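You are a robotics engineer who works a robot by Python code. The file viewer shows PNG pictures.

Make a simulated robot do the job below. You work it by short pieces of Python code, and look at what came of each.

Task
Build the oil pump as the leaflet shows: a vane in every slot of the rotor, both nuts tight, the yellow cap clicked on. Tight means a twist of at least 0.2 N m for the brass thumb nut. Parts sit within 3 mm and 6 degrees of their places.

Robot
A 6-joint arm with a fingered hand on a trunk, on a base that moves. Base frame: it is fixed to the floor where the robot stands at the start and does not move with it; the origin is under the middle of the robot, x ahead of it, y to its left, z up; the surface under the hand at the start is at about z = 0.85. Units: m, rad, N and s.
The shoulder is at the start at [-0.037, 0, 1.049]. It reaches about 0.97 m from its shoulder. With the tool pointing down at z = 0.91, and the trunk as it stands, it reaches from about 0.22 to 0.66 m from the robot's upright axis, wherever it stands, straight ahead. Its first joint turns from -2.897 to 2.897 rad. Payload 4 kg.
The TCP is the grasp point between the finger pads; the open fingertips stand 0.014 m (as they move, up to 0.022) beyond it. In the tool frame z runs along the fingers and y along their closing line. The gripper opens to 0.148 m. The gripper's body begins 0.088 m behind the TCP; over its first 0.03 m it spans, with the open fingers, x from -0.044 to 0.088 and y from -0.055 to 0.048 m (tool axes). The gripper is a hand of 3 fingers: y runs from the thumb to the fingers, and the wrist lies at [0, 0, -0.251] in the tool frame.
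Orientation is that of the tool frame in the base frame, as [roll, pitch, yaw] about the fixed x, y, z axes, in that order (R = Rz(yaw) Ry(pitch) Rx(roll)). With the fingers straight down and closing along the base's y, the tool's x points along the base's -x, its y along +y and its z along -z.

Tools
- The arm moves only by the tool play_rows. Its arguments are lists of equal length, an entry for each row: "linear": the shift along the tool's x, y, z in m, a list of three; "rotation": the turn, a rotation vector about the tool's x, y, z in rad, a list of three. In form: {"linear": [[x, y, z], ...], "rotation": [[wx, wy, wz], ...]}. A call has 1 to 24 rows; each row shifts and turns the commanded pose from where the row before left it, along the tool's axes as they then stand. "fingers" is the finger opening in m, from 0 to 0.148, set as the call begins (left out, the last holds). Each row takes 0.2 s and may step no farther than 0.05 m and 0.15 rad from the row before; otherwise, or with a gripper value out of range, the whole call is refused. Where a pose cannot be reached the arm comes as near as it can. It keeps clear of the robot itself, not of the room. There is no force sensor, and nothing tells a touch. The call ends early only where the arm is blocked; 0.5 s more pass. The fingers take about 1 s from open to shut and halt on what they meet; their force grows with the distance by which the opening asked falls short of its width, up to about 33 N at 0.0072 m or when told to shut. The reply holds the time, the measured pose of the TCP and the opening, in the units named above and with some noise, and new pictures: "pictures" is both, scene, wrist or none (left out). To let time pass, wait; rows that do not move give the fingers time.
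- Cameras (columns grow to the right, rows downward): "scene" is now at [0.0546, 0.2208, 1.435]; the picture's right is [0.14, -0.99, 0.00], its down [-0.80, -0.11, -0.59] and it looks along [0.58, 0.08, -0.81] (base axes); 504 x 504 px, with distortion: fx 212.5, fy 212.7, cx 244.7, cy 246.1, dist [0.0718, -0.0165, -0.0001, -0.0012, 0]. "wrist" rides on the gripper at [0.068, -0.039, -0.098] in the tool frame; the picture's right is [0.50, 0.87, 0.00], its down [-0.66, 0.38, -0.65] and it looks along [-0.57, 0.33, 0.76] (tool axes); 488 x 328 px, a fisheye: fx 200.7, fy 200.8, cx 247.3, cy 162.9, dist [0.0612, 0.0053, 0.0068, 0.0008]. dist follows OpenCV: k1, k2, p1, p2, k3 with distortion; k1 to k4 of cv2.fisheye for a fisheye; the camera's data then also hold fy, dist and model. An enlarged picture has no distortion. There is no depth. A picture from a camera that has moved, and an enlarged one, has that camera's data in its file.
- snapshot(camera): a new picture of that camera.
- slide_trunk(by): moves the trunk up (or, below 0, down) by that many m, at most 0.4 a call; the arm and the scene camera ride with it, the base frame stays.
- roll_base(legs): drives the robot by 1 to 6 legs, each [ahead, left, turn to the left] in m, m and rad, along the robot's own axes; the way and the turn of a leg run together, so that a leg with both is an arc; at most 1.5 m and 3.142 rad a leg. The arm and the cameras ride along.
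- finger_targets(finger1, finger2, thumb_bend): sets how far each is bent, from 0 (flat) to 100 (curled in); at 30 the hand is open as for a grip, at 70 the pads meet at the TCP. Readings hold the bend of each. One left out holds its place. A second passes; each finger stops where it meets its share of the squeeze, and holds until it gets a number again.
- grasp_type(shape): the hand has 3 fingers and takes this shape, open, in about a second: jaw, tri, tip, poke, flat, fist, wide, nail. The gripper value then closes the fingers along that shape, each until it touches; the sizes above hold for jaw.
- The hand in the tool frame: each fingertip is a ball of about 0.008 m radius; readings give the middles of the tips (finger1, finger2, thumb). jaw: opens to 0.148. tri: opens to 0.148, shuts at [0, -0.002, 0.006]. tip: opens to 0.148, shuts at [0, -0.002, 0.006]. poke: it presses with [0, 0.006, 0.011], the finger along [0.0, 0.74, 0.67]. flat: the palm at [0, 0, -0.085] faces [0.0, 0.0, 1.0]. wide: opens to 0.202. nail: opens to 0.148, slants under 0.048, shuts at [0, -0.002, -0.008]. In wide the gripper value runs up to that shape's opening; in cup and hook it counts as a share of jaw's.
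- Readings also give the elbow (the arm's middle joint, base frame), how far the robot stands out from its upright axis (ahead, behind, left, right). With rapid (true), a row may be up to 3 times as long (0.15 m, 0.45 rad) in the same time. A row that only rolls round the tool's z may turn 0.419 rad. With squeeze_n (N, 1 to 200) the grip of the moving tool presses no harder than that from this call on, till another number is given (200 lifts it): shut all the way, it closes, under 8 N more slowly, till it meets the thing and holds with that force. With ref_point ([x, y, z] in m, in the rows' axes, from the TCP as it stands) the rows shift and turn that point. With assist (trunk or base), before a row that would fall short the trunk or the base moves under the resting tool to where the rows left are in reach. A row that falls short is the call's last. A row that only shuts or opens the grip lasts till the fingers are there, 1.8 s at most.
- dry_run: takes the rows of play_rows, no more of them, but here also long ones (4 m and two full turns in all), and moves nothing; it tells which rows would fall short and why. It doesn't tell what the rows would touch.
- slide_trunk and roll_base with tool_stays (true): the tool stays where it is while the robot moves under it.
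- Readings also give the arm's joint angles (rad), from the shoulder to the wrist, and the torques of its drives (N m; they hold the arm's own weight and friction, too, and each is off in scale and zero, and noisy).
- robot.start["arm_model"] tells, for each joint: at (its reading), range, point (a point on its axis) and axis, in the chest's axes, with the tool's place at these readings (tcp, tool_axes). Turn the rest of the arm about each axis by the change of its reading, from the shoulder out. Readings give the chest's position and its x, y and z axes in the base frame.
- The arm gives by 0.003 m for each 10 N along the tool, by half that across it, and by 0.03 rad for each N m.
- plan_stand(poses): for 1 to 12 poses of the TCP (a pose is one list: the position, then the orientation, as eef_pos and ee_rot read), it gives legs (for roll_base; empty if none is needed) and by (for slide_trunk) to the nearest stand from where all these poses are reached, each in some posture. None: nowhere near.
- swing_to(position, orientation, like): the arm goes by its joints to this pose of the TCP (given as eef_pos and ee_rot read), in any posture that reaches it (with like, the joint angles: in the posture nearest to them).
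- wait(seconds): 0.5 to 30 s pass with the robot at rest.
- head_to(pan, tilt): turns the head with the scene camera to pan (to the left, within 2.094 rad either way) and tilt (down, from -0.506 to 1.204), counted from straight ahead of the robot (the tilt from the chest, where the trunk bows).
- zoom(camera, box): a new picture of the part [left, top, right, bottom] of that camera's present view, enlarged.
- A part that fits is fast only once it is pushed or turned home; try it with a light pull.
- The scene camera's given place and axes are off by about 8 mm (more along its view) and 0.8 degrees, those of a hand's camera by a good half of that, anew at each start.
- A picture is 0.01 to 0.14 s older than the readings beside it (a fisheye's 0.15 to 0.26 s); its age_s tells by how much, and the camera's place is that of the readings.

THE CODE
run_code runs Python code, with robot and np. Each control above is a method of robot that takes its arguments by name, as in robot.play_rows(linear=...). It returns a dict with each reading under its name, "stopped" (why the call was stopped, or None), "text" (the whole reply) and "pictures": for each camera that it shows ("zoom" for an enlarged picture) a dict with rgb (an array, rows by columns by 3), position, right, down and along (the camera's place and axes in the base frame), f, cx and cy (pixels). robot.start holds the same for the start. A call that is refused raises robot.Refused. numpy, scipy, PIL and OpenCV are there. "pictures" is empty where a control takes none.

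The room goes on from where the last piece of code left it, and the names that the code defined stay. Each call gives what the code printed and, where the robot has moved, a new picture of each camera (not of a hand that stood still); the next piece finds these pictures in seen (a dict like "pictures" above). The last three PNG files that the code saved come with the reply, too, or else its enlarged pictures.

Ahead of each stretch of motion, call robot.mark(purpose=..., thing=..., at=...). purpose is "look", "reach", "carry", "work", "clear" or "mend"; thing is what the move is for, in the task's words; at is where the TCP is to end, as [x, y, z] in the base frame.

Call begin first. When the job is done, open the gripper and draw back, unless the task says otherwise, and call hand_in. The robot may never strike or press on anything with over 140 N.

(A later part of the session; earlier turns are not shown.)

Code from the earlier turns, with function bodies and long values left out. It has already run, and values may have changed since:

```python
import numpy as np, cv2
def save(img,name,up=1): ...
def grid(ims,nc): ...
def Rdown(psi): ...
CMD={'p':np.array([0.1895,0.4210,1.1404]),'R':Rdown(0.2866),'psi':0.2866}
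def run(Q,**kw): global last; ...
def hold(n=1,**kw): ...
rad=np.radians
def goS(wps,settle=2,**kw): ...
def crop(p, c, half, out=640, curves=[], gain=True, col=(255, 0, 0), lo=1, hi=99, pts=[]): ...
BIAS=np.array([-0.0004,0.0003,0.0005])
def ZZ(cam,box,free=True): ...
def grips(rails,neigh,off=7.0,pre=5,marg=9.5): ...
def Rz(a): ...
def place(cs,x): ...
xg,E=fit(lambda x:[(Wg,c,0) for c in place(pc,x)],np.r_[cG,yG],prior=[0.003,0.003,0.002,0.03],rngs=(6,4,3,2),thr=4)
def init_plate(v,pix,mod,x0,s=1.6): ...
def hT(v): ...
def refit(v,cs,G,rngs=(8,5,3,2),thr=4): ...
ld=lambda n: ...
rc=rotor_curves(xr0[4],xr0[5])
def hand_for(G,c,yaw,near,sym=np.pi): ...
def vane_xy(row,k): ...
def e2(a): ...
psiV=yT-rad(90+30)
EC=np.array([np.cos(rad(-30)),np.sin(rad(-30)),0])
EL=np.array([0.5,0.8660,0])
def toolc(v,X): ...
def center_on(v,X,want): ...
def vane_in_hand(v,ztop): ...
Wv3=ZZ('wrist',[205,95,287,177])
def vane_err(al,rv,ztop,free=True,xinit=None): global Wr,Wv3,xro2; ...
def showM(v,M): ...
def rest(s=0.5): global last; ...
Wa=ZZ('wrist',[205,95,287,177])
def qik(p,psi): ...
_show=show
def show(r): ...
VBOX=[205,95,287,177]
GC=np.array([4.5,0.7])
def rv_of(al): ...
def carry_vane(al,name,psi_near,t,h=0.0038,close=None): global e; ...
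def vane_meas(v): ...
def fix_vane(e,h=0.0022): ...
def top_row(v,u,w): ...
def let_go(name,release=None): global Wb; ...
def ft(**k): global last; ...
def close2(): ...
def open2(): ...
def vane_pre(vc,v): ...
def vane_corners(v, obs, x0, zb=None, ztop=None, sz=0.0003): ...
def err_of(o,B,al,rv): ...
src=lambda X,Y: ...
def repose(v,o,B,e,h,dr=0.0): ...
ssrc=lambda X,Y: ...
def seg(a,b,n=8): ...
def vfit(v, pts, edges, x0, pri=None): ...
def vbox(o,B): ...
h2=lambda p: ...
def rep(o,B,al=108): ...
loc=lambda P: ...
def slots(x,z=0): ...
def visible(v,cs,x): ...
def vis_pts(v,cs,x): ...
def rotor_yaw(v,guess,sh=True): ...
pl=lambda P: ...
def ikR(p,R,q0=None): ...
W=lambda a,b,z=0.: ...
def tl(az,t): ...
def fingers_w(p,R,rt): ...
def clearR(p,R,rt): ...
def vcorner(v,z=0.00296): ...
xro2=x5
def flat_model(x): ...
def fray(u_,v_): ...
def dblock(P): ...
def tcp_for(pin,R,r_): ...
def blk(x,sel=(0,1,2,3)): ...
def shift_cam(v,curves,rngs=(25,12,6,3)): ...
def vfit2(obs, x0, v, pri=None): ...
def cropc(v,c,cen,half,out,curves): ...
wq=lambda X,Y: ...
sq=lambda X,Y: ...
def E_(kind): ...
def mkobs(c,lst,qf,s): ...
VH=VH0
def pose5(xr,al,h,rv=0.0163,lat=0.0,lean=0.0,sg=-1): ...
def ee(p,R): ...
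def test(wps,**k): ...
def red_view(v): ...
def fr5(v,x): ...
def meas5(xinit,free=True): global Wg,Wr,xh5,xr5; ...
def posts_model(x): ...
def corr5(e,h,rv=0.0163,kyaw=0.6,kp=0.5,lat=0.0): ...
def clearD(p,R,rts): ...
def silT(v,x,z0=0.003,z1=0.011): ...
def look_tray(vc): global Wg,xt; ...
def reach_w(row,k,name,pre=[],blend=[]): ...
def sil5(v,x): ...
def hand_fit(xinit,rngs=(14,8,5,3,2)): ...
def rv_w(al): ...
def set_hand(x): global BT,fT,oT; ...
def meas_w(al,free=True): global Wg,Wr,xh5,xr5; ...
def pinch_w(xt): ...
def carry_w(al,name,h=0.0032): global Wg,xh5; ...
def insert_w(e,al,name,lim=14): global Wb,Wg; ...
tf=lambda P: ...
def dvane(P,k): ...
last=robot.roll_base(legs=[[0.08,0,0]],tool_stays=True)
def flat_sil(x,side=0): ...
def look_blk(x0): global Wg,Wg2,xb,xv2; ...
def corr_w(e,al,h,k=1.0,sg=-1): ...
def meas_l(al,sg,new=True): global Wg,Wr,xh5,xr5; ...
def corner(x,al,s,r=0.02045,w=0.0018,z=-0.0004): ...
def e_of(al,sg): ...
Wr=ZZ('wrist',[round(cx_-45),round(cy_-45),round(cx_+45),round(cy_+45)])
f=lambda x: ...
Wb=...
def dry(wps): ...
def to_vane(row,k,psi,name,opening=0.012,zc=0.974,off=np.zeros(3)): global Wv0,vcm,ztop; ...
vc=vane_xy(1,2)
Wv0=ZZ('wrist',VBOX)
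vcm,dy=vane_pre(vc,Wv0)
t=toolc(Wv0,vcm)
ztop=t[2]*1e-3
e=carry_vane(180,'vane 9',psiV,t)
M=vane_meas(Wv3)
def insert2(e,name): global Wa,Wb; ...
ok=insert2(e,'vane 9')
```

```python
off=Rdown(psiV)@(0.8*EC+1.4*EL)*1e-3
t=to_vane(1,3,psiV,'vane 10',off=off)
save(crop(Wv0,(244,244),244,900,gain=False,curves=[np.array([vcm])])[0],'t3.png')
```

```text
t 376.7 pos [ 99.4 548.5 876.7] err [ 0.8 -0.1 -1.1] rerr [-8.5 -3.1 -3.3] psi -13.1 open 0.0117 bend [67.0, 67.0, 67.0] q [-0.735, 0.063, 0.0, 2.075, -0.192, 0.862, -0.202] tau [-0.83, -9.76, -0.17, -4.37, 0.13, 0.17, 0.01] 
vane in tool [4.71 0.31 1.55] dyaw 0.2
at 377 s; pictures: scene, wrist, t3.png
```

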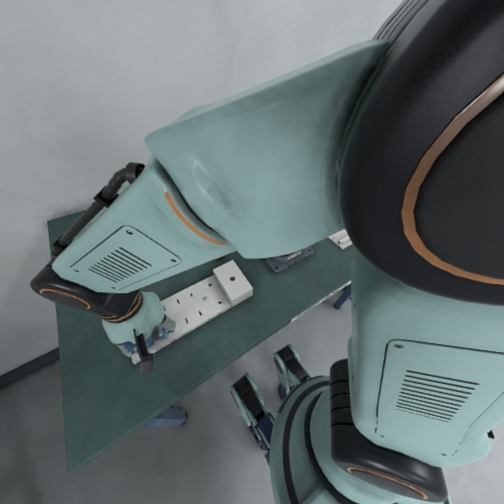

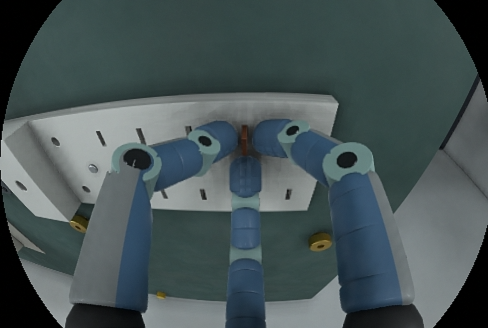

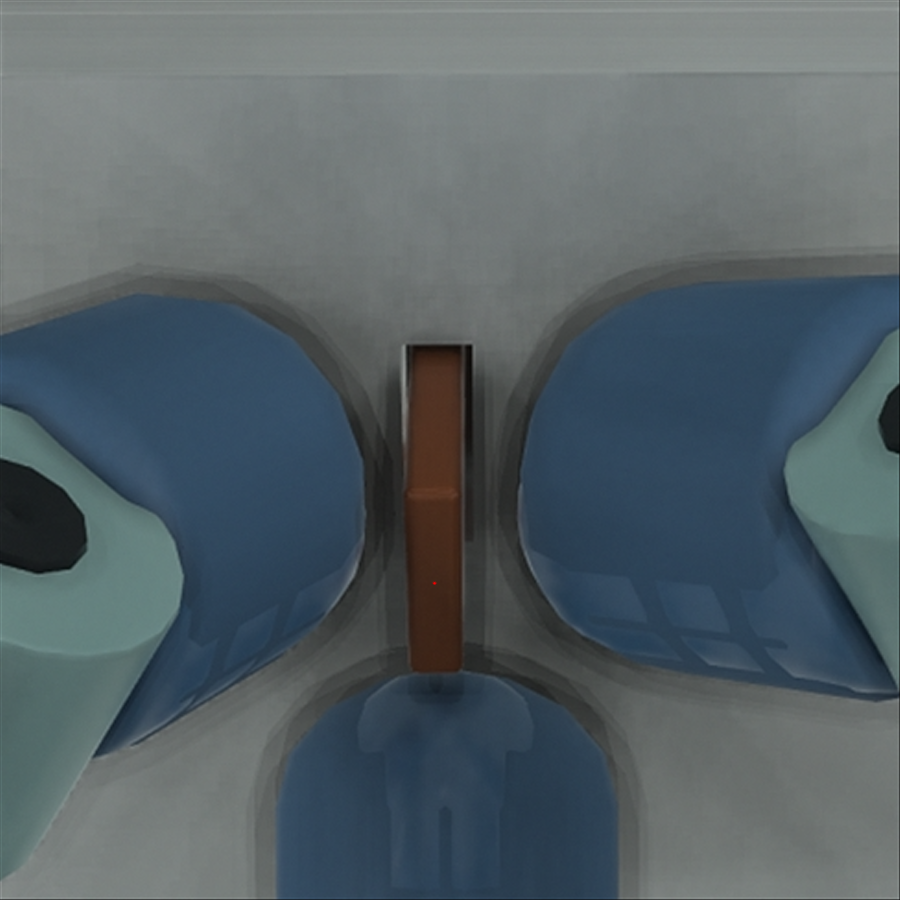

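```python
e=carry_vane(72,'vane 10',rad(-150),t)
M=vane_meas(Wv3)
save(np.hstack([cv2.resize(showM(Wv3,M),(900,900)),crop(Wr,(244,244),244,900,curves=place(rc,xro2))[0]]),'t3.png')
```

```text
t 383.9 pos [235.3 161.3 943.7] err [ 0.2 -0.8 -0.5] rerr [-6.3 -2.1 -3.2] psi -153.1 open 0.0013 bend [70.0, 71.0, 70.0] q [0.515, -0.129, 0.0, 2.065, 0.113, 1.025, 0.827] tau [0.96, -9.18, -0.28, -6.99, 0.12, 0.03, 0.01] 
n 121 inl 0.94 med 0.17 x [ 245.96  178.21  918.   2877.07] sd [0.02 0.02 0.06 0.51]
in hand [ 3.89  1.12  1.55 -9.43  2.94 17.59] res [ 0.  -0.  -0.   0.1 -0.1 -0.  -0.5  0.2] w 28.0 28.0
{'rad': -0.2, 'lat': 1.47, 'h': 3.61, 'yaw': 8.13, 'roll': 0.0, 'pitch': -14.79}
at 384 s; pictures: scene, wrist, t3.png
```

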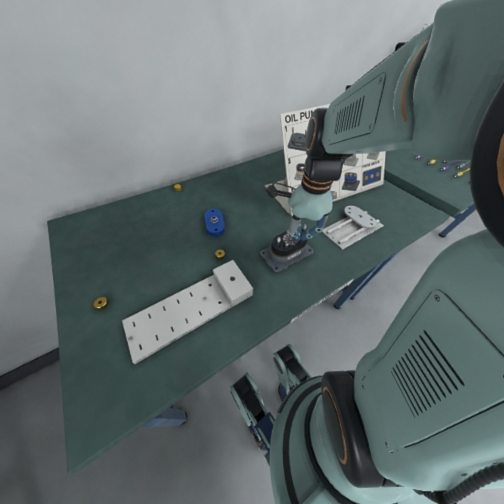

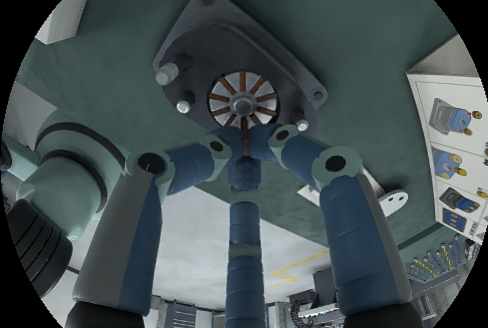

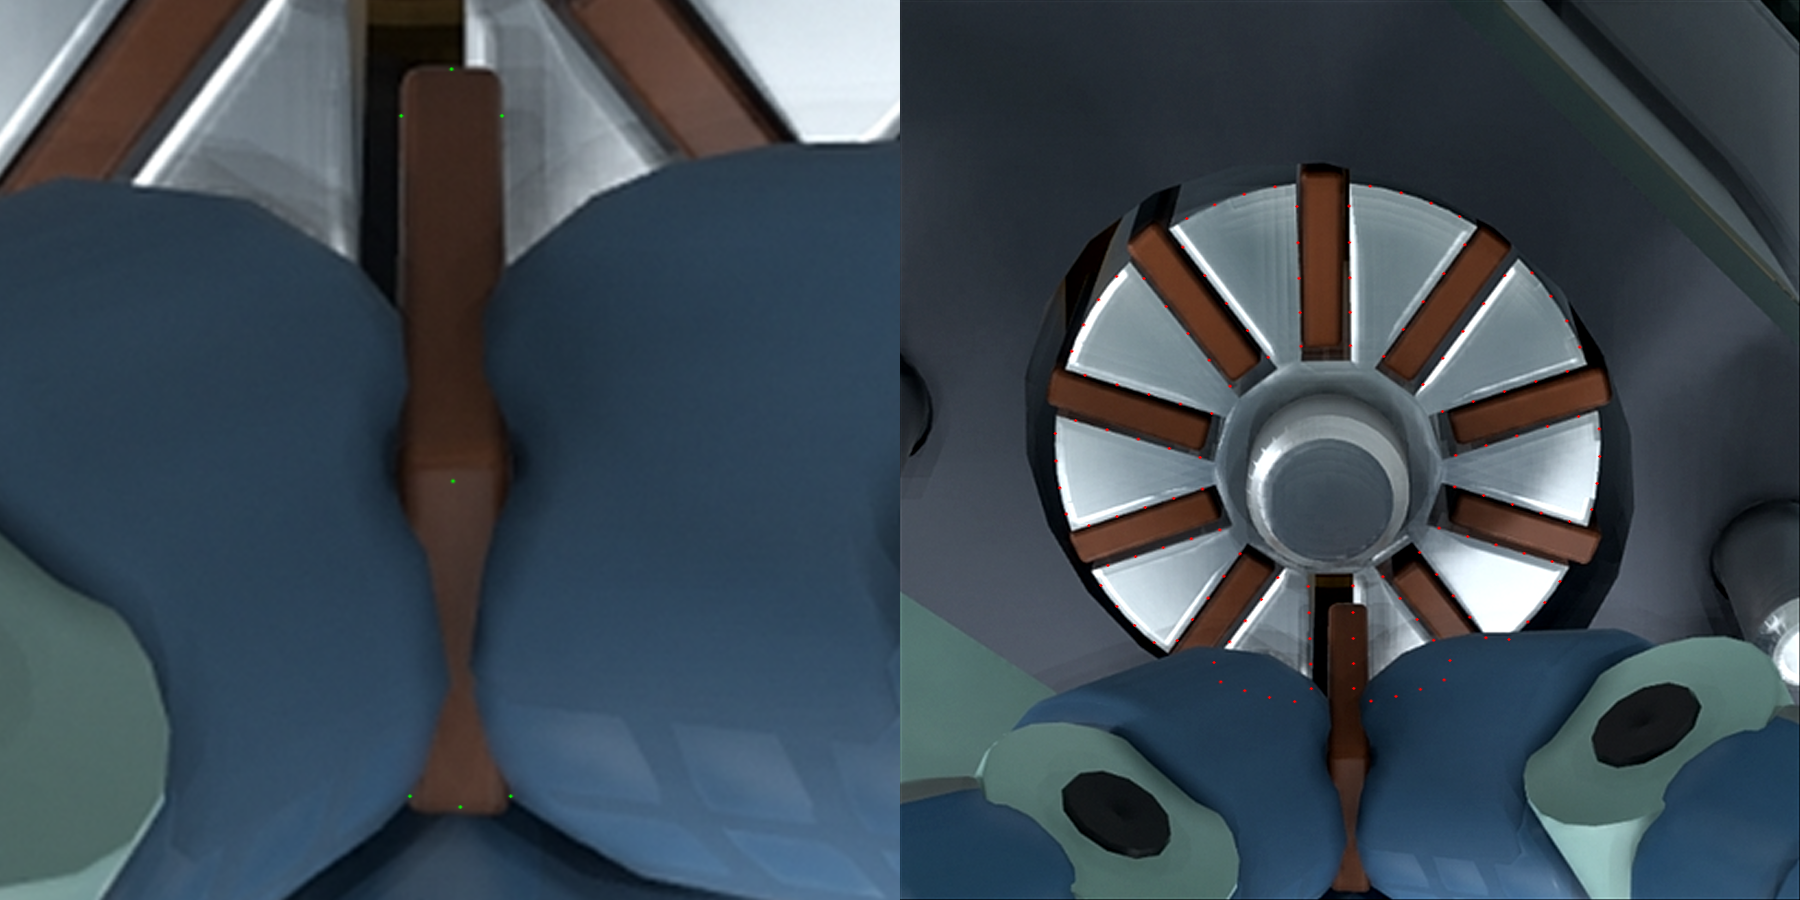

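```python
_vm=vane_meas
def vane_meas(v):
    M=_vm(v)
    if FIXT[0] is not None: M['t']=(M['t'][0],M['yb']+FIXT[0]); M['yw']=int(round(M['t'][1]))
    return M
FIXT=[(459-69)/3.6]
x,bt,Bt=vane_in_hand(Wv3,ztop); bot=Wv3['tp']+Wv3['tR']@bt; B=Wv3['tR']@Bt; al=72
a=xro2[3]+rad(al); u,n=e2(a),e2(a+np.pi/2); d=bot-xro2[:3]
e=dict(rad=d@u-rv_of(al),lat=d@n,h=d[2],yaw=np.arctan2(-B[:,0]@n,-B[:,0]@u),roll=B[:,2]@n,pitch=B[:,2]@u); print({k:round(float(v)*1e3,2) for k,v in e.items()}); e['u'],e['n']=u,n
e['lat']*=0.9
p,ps=fix_vane(e,0.003); run(np.array([np.r_[p,ps,CMD['tilt']]])); rest(0.6)
e=vane_err(al,rv_of(al),ztop); M=vane_meas(Wv3)
save(np.hstack([cv2.resize(showM(Wv3,M),(900,900)),crop(Wr,(244,244),244,900,curves=place(rc,xro2))[0]]),'t3.png')
```

```text
in hand [  4.45   1.13   1.55  -8.75   3.37 -13.63] res [-0.   0.  -0.   0.1 -0.1  0.  -0.4 -0.1] w 28.0 28.0
{'rad': -0.09, 'lat': 1.46, 'h': 3.6, 'yaw': 7.41, 'roll': -0.32, 'pitch': 16.43}
n 121 inl 0.97 med 0.18 x [ 245.59  178.04  917.91 2874.62] sd [0.02 0.02 0.06 0.52]
in hand [  4.41   1.12   1.55  -9.82   3.43 -13.78] res [-0.   0.  -0.   0.1 -0.1  0.  -0.5 -0.1] w 27.7 28.2
{'rad': -0.47, 'lat': -0.37, 'h': 3.51, 'yaw': 8.64, 'roll': -0.23, 'pitch': 16.84}
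at 385 s; pictures: scene, wrist, t3.png
```

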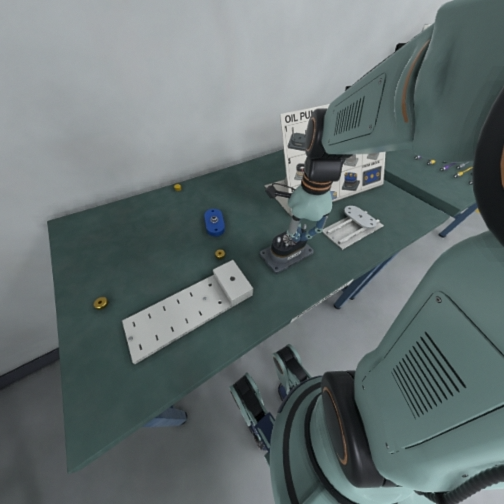

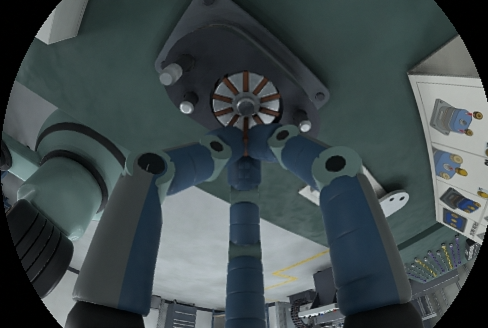

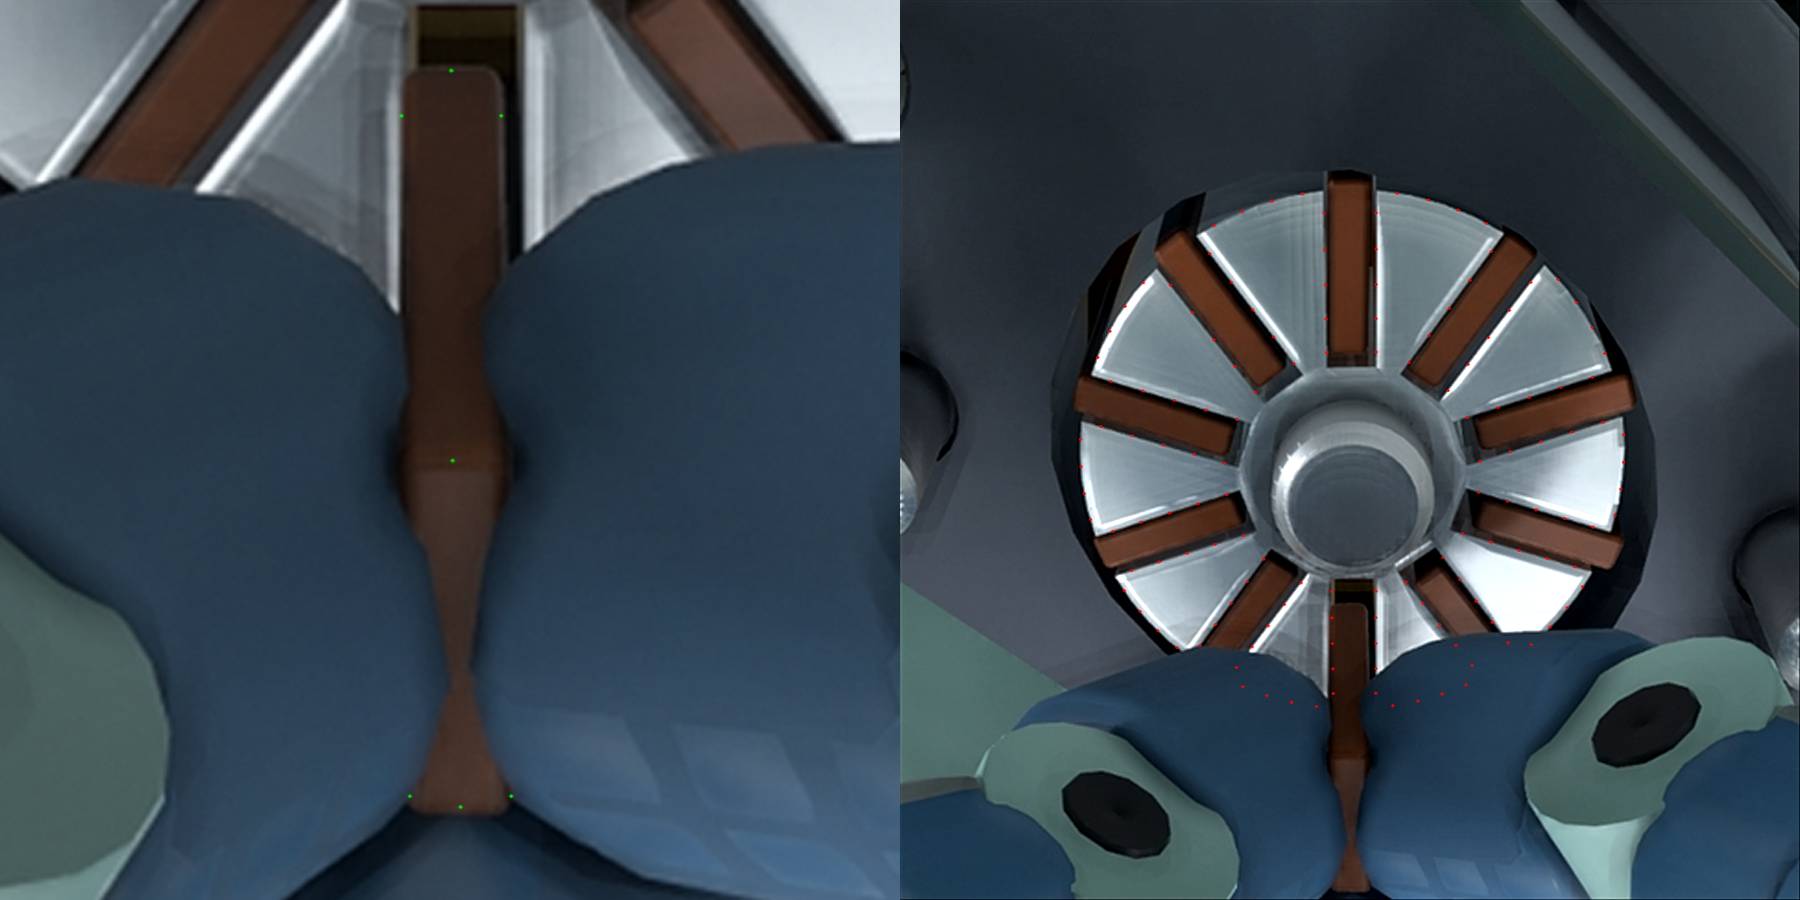

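```python
def insert2(e,name):
    global Wa,Wb
    M0=vane_meas(Wv3); p,ps=fix_vane(e); h=min(e['h'],0.0022); w0=top_row(Wv3,*M0['t'])
    zf=p[2]-h-(ztop+VH-0.0138-0.0007); Qz=lambda z:np.r_[p[:2],z,ps,CMD['tilt']]
    z1=p[2]-h-0.0016
    run(np.array([Qz(p[2]),Qz(p[2]-0.0008),Qz(p[2]-0.0022),Qz(z1)])); rest(0.5)
    Wa=ZZ('wrist',VBOX); w=top_row(Wa,*M0['t']); print('top row',w,'was',w0)
    if abs(w-w0)>9: print('SLIP'); Wb=Wa; return False
    n=int(np.ceil((z1-zf)/0.0025)); run(np.array([Qz(z) for z in np.linspace(z1,zf,n+1)[1:]])); rest(); _show(last)
    Wa=ZZ('wrist',VBOX); w=top_row(Wa,*M0['t']); print('top row',w,'was',w0)
    if abs(w-w0)>12: print('SLIP'); Wb=Wa; return False
    return let_go(name,lambda:(hold(1,fingers=0.012,squeeze_n=33),rest(0.5)))
e['lat']*=0.8
ok=insert2(e,'vane 10'); print(ok)
save(np.hstack([crop(Wa,(244,244),244,900)[0],crop(Wb,(244,244),244,900)[0]]),'t3.png')
```

```text
top row 274 was 273
t 388.2 pos [234.3 161.9 932.3] err [ 0.5 -0.2  0.6] rerr [-6.3  0.2  5.9] psi -154.0 open 0.0004 bend [71.0, 71.0, 71.0] q [0.51, -0.117, 0.0, 2.091, 0.115, 0.988, 0.834] tau [0.87, -9.11, -0.29, -6.56, 0.15, 0.16, 0.02] 
top row 272 was 273
rotor yaw 55.08
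vane rows 0 293
True
at 390 s; pictures: scene, wrist, t3.png
```

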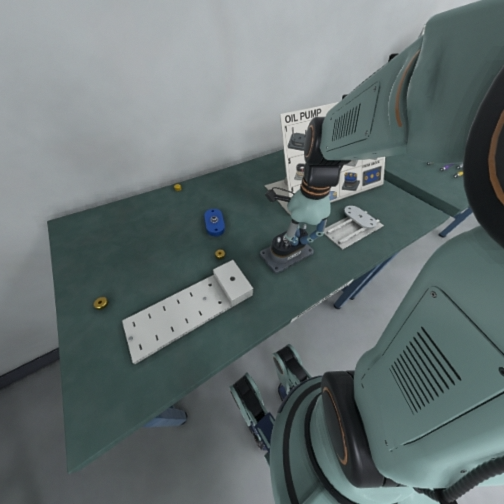

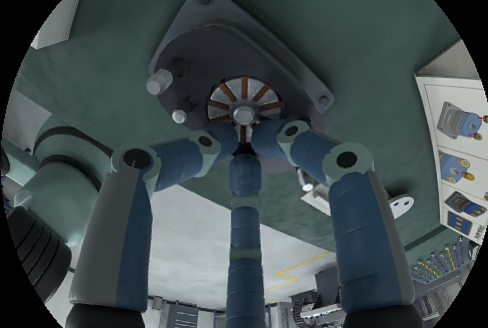

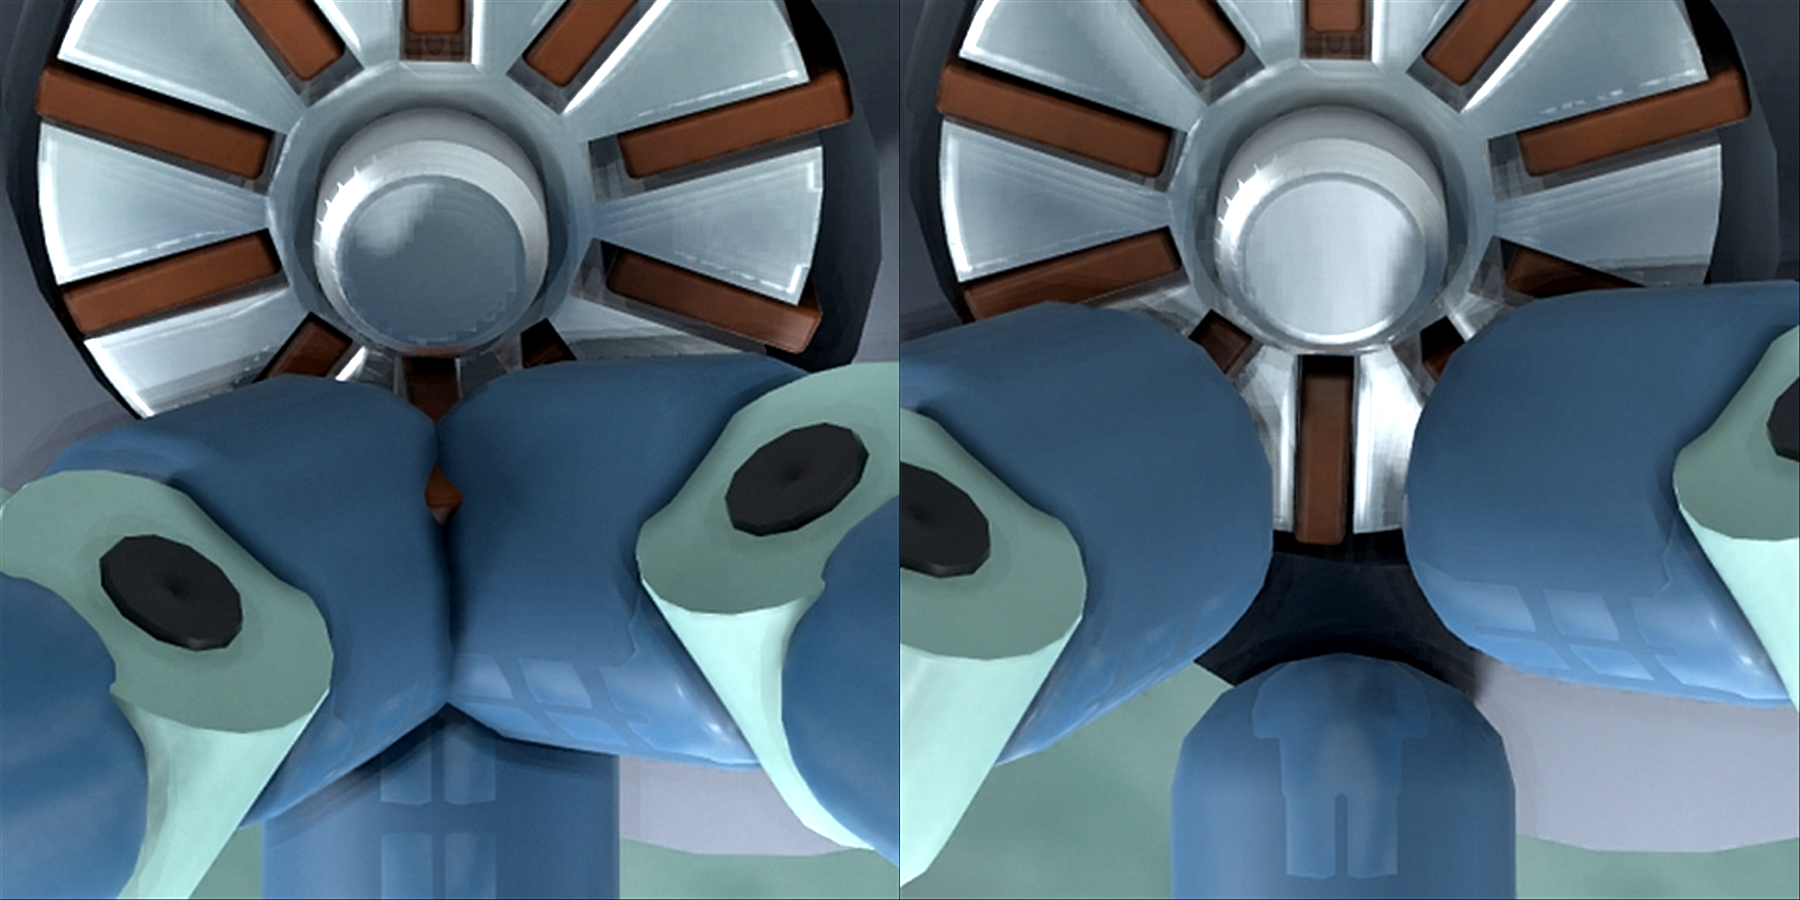

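```python
A=ZZ('scene',[300,110,390,200]); B=ZZ('scene',[322,195,388,261]); C=ZZ('wrist',[400,90,488,178]); D=ZZ('wrist',[400,165,488,253])
f=lambda v:cv2.resize(v['rgb'],(900,900),interpolation=cv2.INTER_CUBIC)
save(np.hstack([f(A),f(B)]),'t3.png'); save(np.hstack([f(C),f(D)]),'t4.png')
for k in ['S4','S5','S6','S7','S8','S10','S11','Sb','Sl','Sl2','Sr','Wcap1','Wcov1']:
    v=globals()[k]; print(k,v['rgb'].shape,round(v['f']),v.get('pid'),v['along'])
```

```text
S4 (504, 504, 3) 1286 S1 [ 0.6001 -0.1613 -0.7835]
S5 (504, 504, 3) 1280 S9 [ 0.6002 -0.1613 -0.7834]
S6 (504, 504, 3) 1280 S11 [ 0.6004 -0.1613 -0.7833]
S7 (504, 504, 3) 1280 S12 [ 0.6005 -0.1613 -0.7832]
S8 (504, 504, 3) 1282 S15 [ 0.6001 -0.1613 -0.7835]
S10 (504, 504, 3) 1280 S1 [ 0.6002 -0.1613 -0.7834]
S11 (504, 504, 3) 1280 S1 [ 0.6003 -0.1613 -0.7834]
Sb (504, 504, 3) 1280 S1 [ 0.5999 -0.1612 -0.7837]
Sl (504, 504, 3) 2172 S1 [ 0.6001 -0.1613 -0.7835]
Sl2 (504, 504, 3) 2207 S1 [ 0.6001 -0.1613 -0.7835]
Sr (504, 504, 3) 1280 S1 [ 0.6001 -0.1613 -0.7835]
Wcap1 (488, 488, 3) 936 W46 [ 0.5432 -0.3617 -0.7578]
Wcov1 (488, 488, 3) 600 W46 [ 0.5432 -0.3617 -0.7578]
at 390 s; pictures: t3.png, t4.png
```

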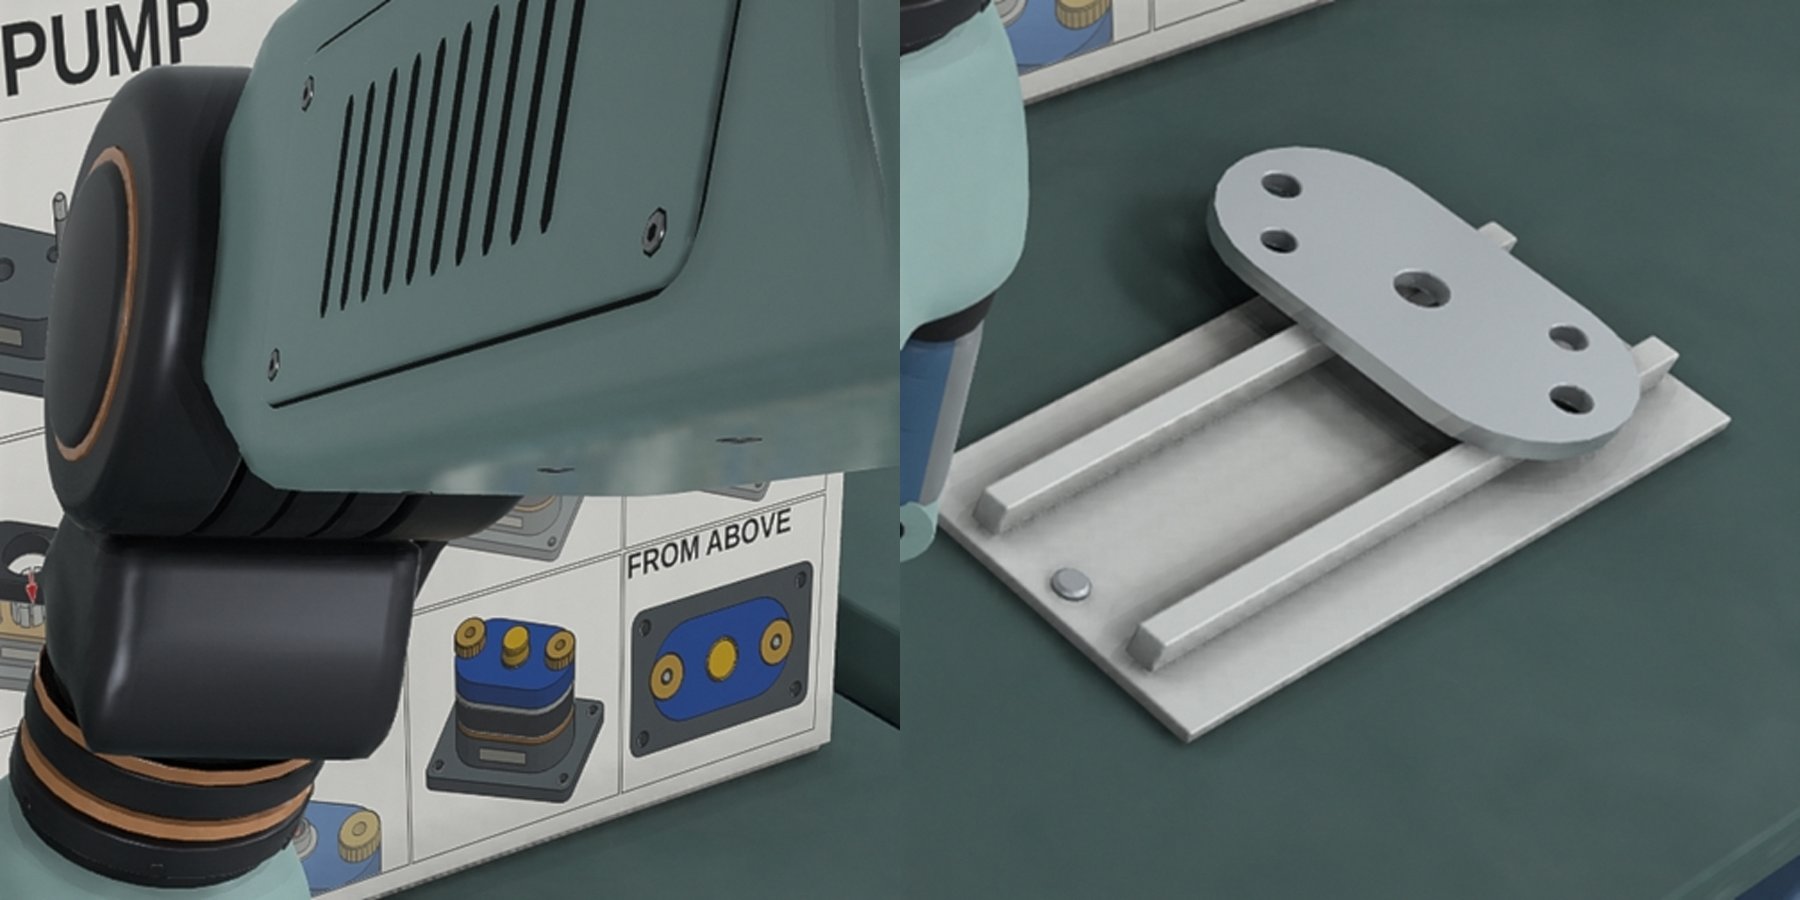

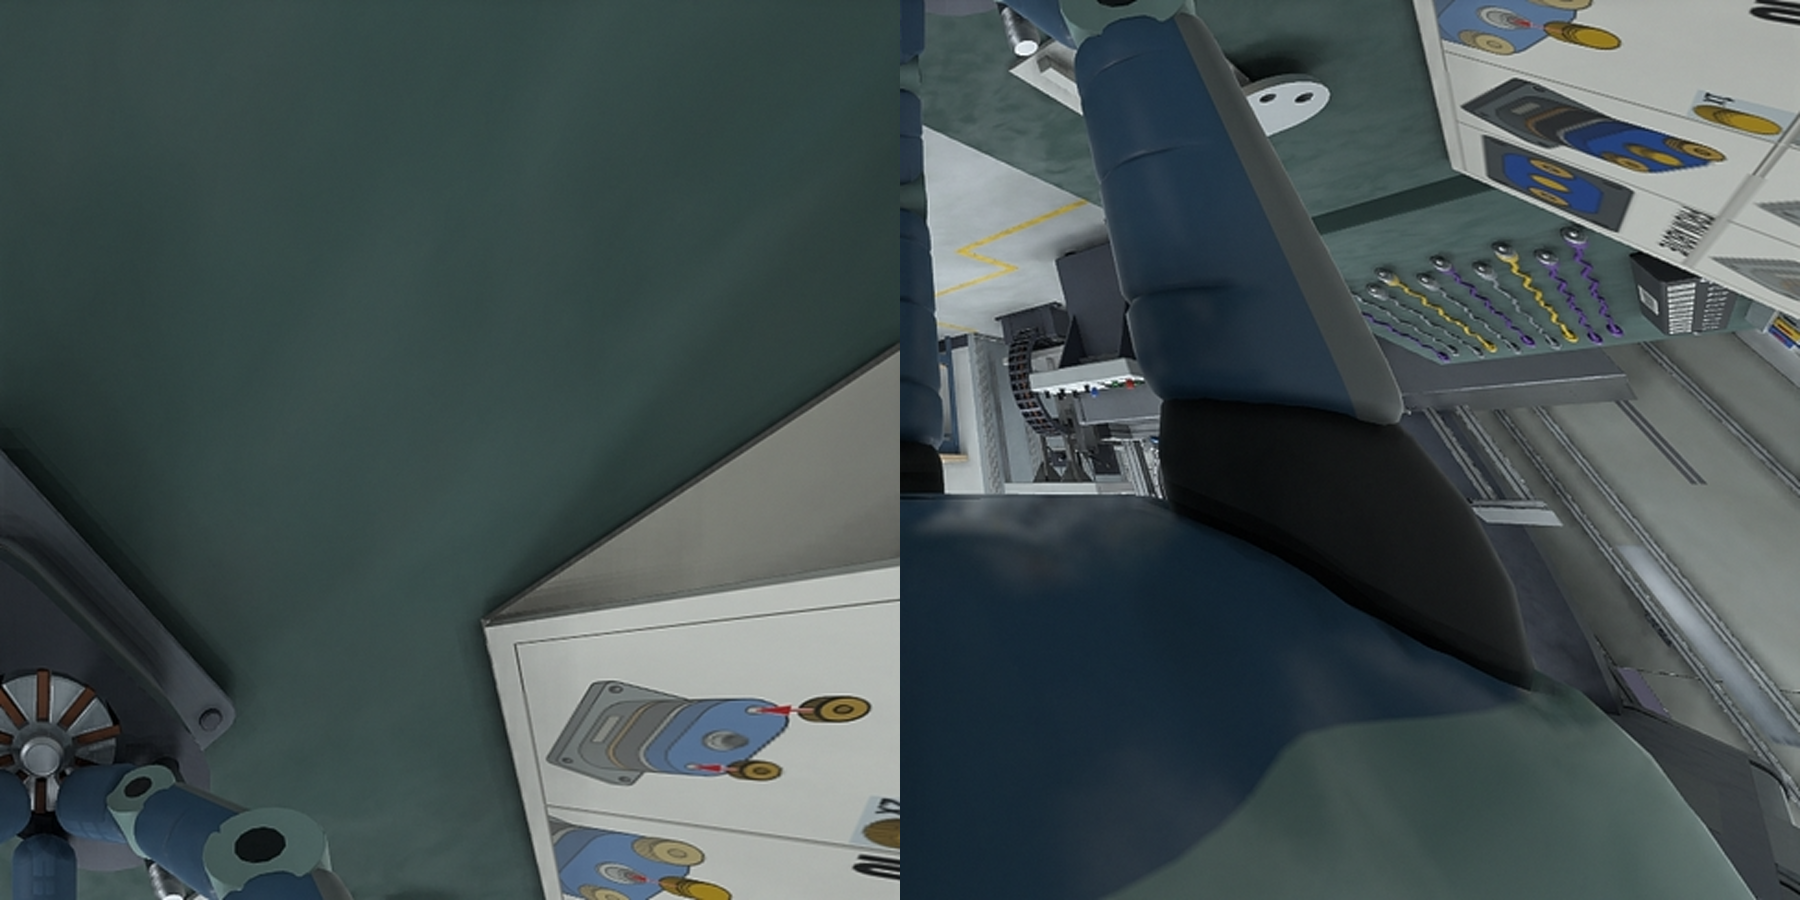

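```python
import linecache
print(hand_for.__code__.co_filename, init_plate.__code__.co_filename, refit.__code__.co_filename, to_vane.__code__.co_filename)
fn=hand_for.__code__.co_filename
import re
pat=re.sub(r'\d+',r'{}',fn); print(pat)
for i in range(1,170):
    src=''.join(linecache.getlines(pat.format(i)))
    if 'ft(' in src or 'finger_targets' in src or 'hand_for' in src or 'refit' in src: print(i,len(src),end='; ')
```

```text
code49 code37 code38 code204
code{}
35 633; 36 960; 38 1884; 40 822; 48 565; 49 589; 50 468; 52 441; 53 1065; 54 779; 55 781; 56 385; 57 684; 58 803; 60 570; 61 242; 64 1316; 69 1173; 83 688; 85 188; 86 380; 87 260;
at 390 s; pictures: none, as the robot has not moved
```

```python
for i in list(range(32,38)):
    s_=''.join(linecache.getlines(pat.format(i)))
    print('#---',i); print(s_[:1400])
save(grid([cv2.resize(ld(6),(950,950),interpolation=cv2.INTER_CUBIC),cv2.resize(ld(7),(950,950),interpolation=cv2.INTER_CUBIC)],2),'t3.png')
```

```text
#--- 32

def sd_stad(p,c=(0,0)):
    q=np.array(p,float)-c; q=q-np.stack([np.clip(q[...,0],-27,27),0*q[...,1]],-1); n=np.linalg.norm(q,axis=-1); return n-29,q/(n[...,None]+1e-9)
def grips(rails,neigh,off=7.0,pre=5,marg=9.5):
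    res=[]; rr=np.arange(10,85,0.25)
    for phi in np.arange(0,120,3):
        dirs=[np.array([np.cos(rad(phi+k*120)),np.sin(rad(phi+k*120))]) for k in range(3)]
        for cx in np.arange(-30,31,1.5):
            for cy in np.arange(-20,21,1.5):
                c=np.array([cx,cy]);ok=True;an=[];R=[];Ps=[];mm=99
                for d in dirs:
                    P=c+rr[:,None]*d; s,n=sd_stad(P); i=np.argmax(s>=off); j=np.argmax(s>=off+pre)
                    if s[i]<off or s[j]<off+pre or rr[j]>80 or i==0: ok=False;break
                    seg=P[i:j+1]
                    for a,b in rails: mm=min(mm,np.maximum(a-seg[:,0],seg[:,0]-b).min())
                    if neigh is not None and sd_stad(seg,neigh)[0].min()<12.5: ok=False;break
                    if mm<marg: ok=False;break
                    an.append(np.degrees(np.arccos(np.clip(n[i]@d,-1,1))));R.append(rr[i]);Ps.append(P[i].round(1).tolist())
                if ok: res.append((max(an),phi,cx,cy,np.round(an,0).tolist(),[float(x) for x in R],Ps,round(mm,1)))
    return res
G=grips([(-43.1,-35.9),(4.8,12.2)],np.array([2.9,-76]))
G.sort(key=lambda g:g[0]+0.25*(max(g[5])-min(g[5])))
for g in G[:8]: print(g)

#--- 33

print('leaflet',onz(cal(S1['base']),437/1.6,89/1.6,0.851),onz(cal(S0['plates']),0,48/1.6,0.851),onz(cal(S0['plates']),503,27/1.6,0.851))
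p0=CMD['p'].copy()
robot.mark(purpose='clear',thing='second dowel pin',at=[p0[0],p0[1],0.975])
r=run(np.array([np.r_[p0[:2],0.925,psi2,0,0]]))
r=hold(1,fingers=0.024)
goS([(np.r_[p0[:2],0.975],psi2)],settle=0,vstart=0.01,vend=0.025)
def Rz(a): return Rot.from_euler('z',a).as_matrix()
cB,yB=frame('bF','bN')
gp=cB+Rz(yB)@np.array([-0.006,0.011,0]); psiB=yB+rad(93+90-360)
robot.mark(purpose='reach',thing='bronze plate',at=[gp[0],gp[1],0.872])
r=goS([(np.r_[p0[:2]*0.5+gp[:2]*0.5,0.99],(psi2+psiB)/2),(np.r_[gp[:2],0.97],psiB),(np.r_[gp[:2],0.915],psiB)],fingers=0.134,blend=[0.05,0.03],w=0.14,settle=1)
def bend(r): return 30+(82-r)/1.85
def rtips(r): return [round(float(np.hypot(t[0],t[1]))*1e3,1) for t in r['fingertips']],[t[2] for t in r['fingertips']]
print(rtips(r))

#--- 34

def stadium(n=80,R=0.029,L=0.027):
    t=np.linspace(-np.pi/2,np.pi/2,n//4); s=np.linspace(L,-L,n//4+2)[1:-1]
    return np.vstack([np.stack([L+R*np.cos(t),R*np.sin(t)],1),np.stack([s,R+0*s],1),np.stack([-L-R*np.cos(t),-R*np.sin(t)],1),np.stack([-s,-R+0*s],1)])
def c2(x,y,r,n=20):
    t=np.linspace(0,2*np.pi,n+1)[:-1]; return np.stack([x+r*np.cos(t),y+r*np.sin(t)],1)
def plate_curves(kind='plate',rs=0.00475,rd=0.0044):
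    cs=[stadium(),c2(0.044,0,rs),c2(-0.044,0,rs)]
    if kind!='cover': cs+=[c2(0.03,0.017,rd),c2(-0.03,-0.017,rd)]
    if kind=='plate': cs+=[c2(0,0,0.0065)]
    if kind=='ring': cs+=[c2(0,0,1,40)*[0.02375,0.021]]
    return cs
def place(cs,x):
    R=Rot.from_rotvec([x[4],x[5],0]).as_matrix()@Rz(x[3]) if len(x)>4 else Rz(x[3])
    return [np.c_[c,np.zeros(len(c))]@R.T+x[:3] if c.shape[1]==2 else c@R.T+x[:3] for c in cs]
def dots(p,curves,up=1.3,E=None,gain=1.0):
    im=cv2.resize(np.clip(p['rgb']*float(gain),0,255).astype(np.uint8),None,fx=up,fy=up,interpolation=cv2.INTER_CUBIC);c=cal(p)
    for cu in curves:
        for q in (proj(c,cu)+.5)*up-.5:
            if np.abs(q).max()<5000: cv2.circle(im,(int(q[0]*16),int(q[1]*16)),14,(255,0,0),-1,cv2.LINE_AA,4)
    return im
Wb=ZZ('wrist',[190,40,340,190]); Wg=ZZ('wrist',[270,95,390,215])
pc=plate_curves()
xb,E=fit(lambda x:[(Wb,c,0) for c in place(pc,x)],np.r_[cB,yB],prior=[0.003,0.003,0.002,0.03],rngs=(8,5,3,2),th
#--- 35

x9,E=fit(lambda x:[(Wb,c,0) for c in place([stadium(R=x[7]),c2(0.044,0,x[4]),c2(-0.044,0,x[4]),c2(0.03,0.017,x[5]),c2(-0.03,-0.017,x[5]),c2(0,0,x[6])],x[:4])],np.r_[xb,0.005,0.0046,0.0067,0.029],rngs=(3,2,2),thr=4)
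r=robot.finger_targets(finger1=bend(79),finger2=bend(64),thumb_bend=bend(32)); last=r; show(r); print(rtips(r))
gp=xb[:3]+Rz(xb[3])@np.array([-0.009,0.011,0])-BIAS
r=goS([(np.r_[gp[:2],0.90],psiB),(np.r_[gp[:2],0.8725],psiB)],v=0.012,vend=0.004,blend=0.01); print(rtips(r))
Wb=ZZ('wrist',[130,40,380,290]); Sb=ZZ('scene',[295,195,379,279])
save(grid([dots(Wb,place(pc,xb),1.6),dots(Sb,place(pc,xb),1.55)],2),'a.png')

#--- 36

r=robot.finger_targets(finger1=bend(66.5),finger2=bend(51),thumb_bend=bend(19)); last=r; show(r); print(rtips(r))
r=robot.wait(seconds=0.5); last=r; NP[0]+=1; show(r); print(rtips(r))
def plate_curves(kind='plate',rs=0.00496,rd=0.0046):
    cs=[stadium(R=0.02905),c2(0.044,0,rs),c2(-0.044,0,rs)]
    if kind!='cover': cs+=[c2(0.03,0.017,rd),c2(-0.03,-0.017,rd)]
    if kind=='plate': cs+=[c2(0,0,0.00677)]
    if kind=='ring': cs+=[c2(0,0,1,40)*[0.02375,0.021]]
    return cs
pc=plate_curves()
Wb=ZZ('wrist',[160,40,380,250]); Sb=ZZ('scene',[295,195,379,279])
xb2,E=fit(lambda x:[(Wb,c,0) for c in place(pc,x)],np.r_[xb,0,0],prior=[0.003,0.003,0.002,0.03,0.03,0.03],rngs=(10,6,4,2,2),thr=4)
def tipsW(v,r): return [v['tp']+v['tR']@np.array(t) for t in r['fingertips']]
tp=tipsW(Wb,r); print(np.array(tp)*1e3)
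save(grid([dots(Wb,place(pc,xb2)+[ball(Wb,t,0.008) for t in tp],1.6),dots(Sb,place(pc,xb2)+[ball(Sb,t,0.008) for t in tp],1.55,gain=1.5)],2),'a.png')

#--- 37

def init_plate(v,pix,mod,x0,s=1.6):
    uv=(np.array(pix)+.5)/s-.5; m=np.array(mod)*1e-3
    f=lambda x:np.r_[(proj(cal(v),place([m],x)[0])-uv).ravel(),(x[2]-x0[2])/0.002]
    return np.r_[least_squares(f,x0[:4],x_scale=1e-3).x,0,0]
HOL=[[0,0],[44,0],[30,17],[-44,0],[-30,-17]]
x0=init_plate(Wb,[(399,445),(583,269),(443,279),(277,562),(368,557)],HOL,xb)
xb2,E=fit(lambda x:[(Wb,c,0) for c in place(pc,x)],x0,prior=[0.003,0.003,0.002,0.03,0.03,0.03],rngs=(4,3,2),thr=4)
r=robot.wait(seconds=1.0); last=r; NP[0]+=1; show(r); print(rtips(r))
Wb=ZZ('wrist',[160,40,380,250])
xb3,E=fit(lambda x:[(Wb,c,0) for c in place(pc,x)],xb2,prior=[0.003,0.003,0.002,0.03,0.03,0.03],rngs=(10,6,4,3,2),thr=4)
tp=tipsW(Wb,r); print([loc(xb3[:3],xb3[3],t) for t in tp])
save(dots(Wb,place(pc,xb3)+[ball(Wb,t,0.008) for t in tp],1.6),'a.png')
at 390 s; pictures: t3.png
```

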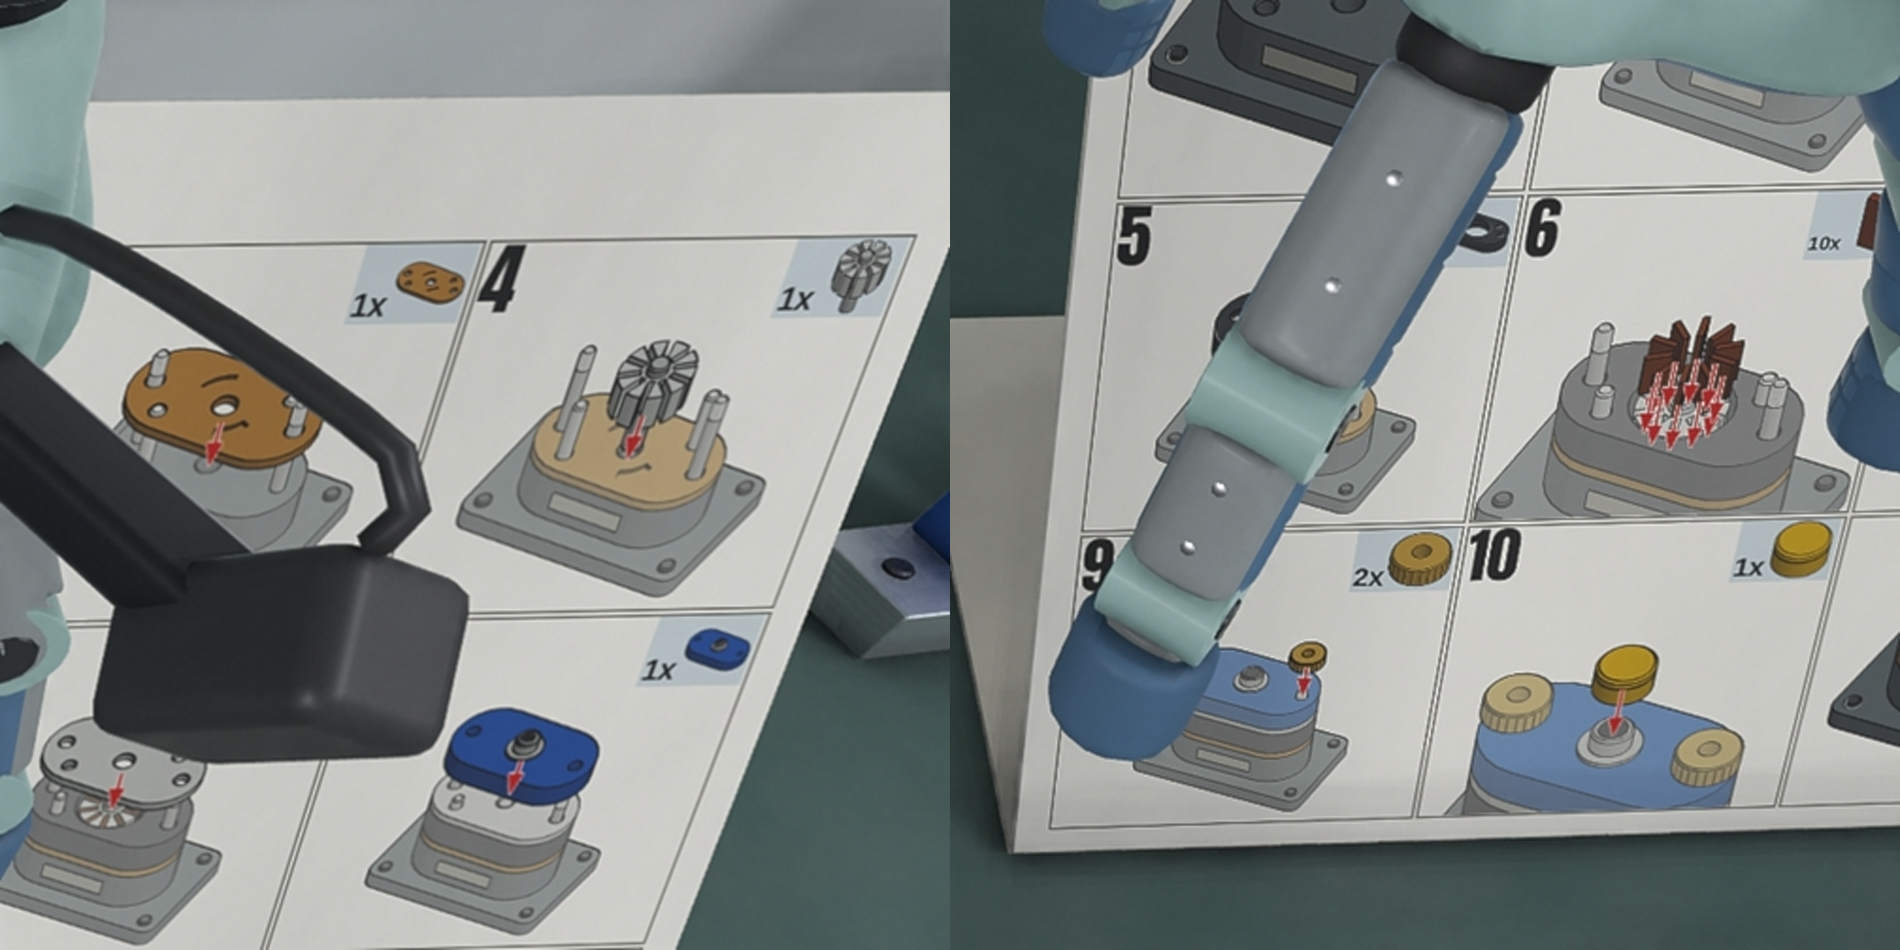

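```python
G=grips([(-46.2,-38.8),(1.8,9.2)],None)
G.sort(key=lambda g:g[0]+0.25*(max(g[5])-min(g[5])))
for g in G[:8]: print(g)
p0=CMD['p'].copy(); psiB=xg[3]+rad(93+90-360)
gp=xg[:3]+Rz(xg[3])@np.array([-0.010,0.011,0])-BIAS
r=dry([(np.r_[p0[:2],0.978],CMD['psi']),(np.r_[gp[:2],0.975],psiB),(np.r_[gp[:2],0.872],psiB)])
```

```text
(np.float64(3.785513178734551), np.int64(27), np.float64(-7.5), np.float64(-15.5), [3.0, 4.0, 3.0], [73.75, 60.75, 20.75], [[58.2, 18.0], [-58.4, 17.6], [-8.6, -36.2]], np.float64(10.4))
(np.float64(4.366093414003824), np.int64(93), np.float64(-7.5), np.float64(14.5), [3.0, 2.0, 4.0], [21.75, 60.25, 73.25], [[-8.6, 36.2], [-58.0, -18.3], [57.8, -18.8]], np.float64(10.4))
(np.float64(5.074981471872075), np.int64(27), np.float64(-7.5), np.float64(-14.0), [5.0, 2.0, 3.0], [73.0, 60.0, 22.25], [[57.5, 19.1], [-57.8, 18.7], [-8.7, -36.2]], np.float64(10.5))
(np.float64(4.453059357449445), np.int64(93), np.float64(-7.5), np.float64(16.0), [3.0, 4.0, 2.0], [20.25, 61.0, 74.0], [[-8.6, 36.2], [-58.7, -17.2], [58.4, -17.6]], np.float64(10.4))
(np.float64(6.000000015092258), np.int64(24), np.float64(-9.0), np.float64(-12.5), [5.0, 1.0, 6.0], [74.0, 58.0, 23.75], [[58.6, 17.6], [-55.9, 21.6], [-11.5, -36.1]], np.float64(9.7))
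(np.float64(6.000000015087694), np.int64(96), np.float64(-6.0), np.float64(14.5), [6.0, 1.0, 0.0], [21.75, 61.75, 72.25], [[-8.3, 36.1], [-56.0, -21.8], [60.0, -14.9]], np.float64(9.8))
(np.float64(5.457194382622086), np.int64(93), np.float64(-9.0), np.float64(14.5), [3.0, 4.0, 5.0], [21.75, 59.0, 74.5], [[-10.1, 36.2], [-58.5, -17.6], [57.4, -19.3]], np.float64(11.9))
(np.float64(6.00000001508879), np.int64(24), np.float64(-7.5), np.float64(-14.0), [2.0, 0.0, 6.0], [73.25, 60.25, 22.25], [[59.4, 15.8], [-56.2, 21.4], [-9.8, -36.1]], np.float64(10.0))
every row is in reach
fingertips at the last pose, as now bent (base frame): [[0.321, -0.106, 0.87], [0.299, -0.114, 0.869], [0.303, -0.092, 0.87]]
at 390 s; pictures: scene, wrist
```

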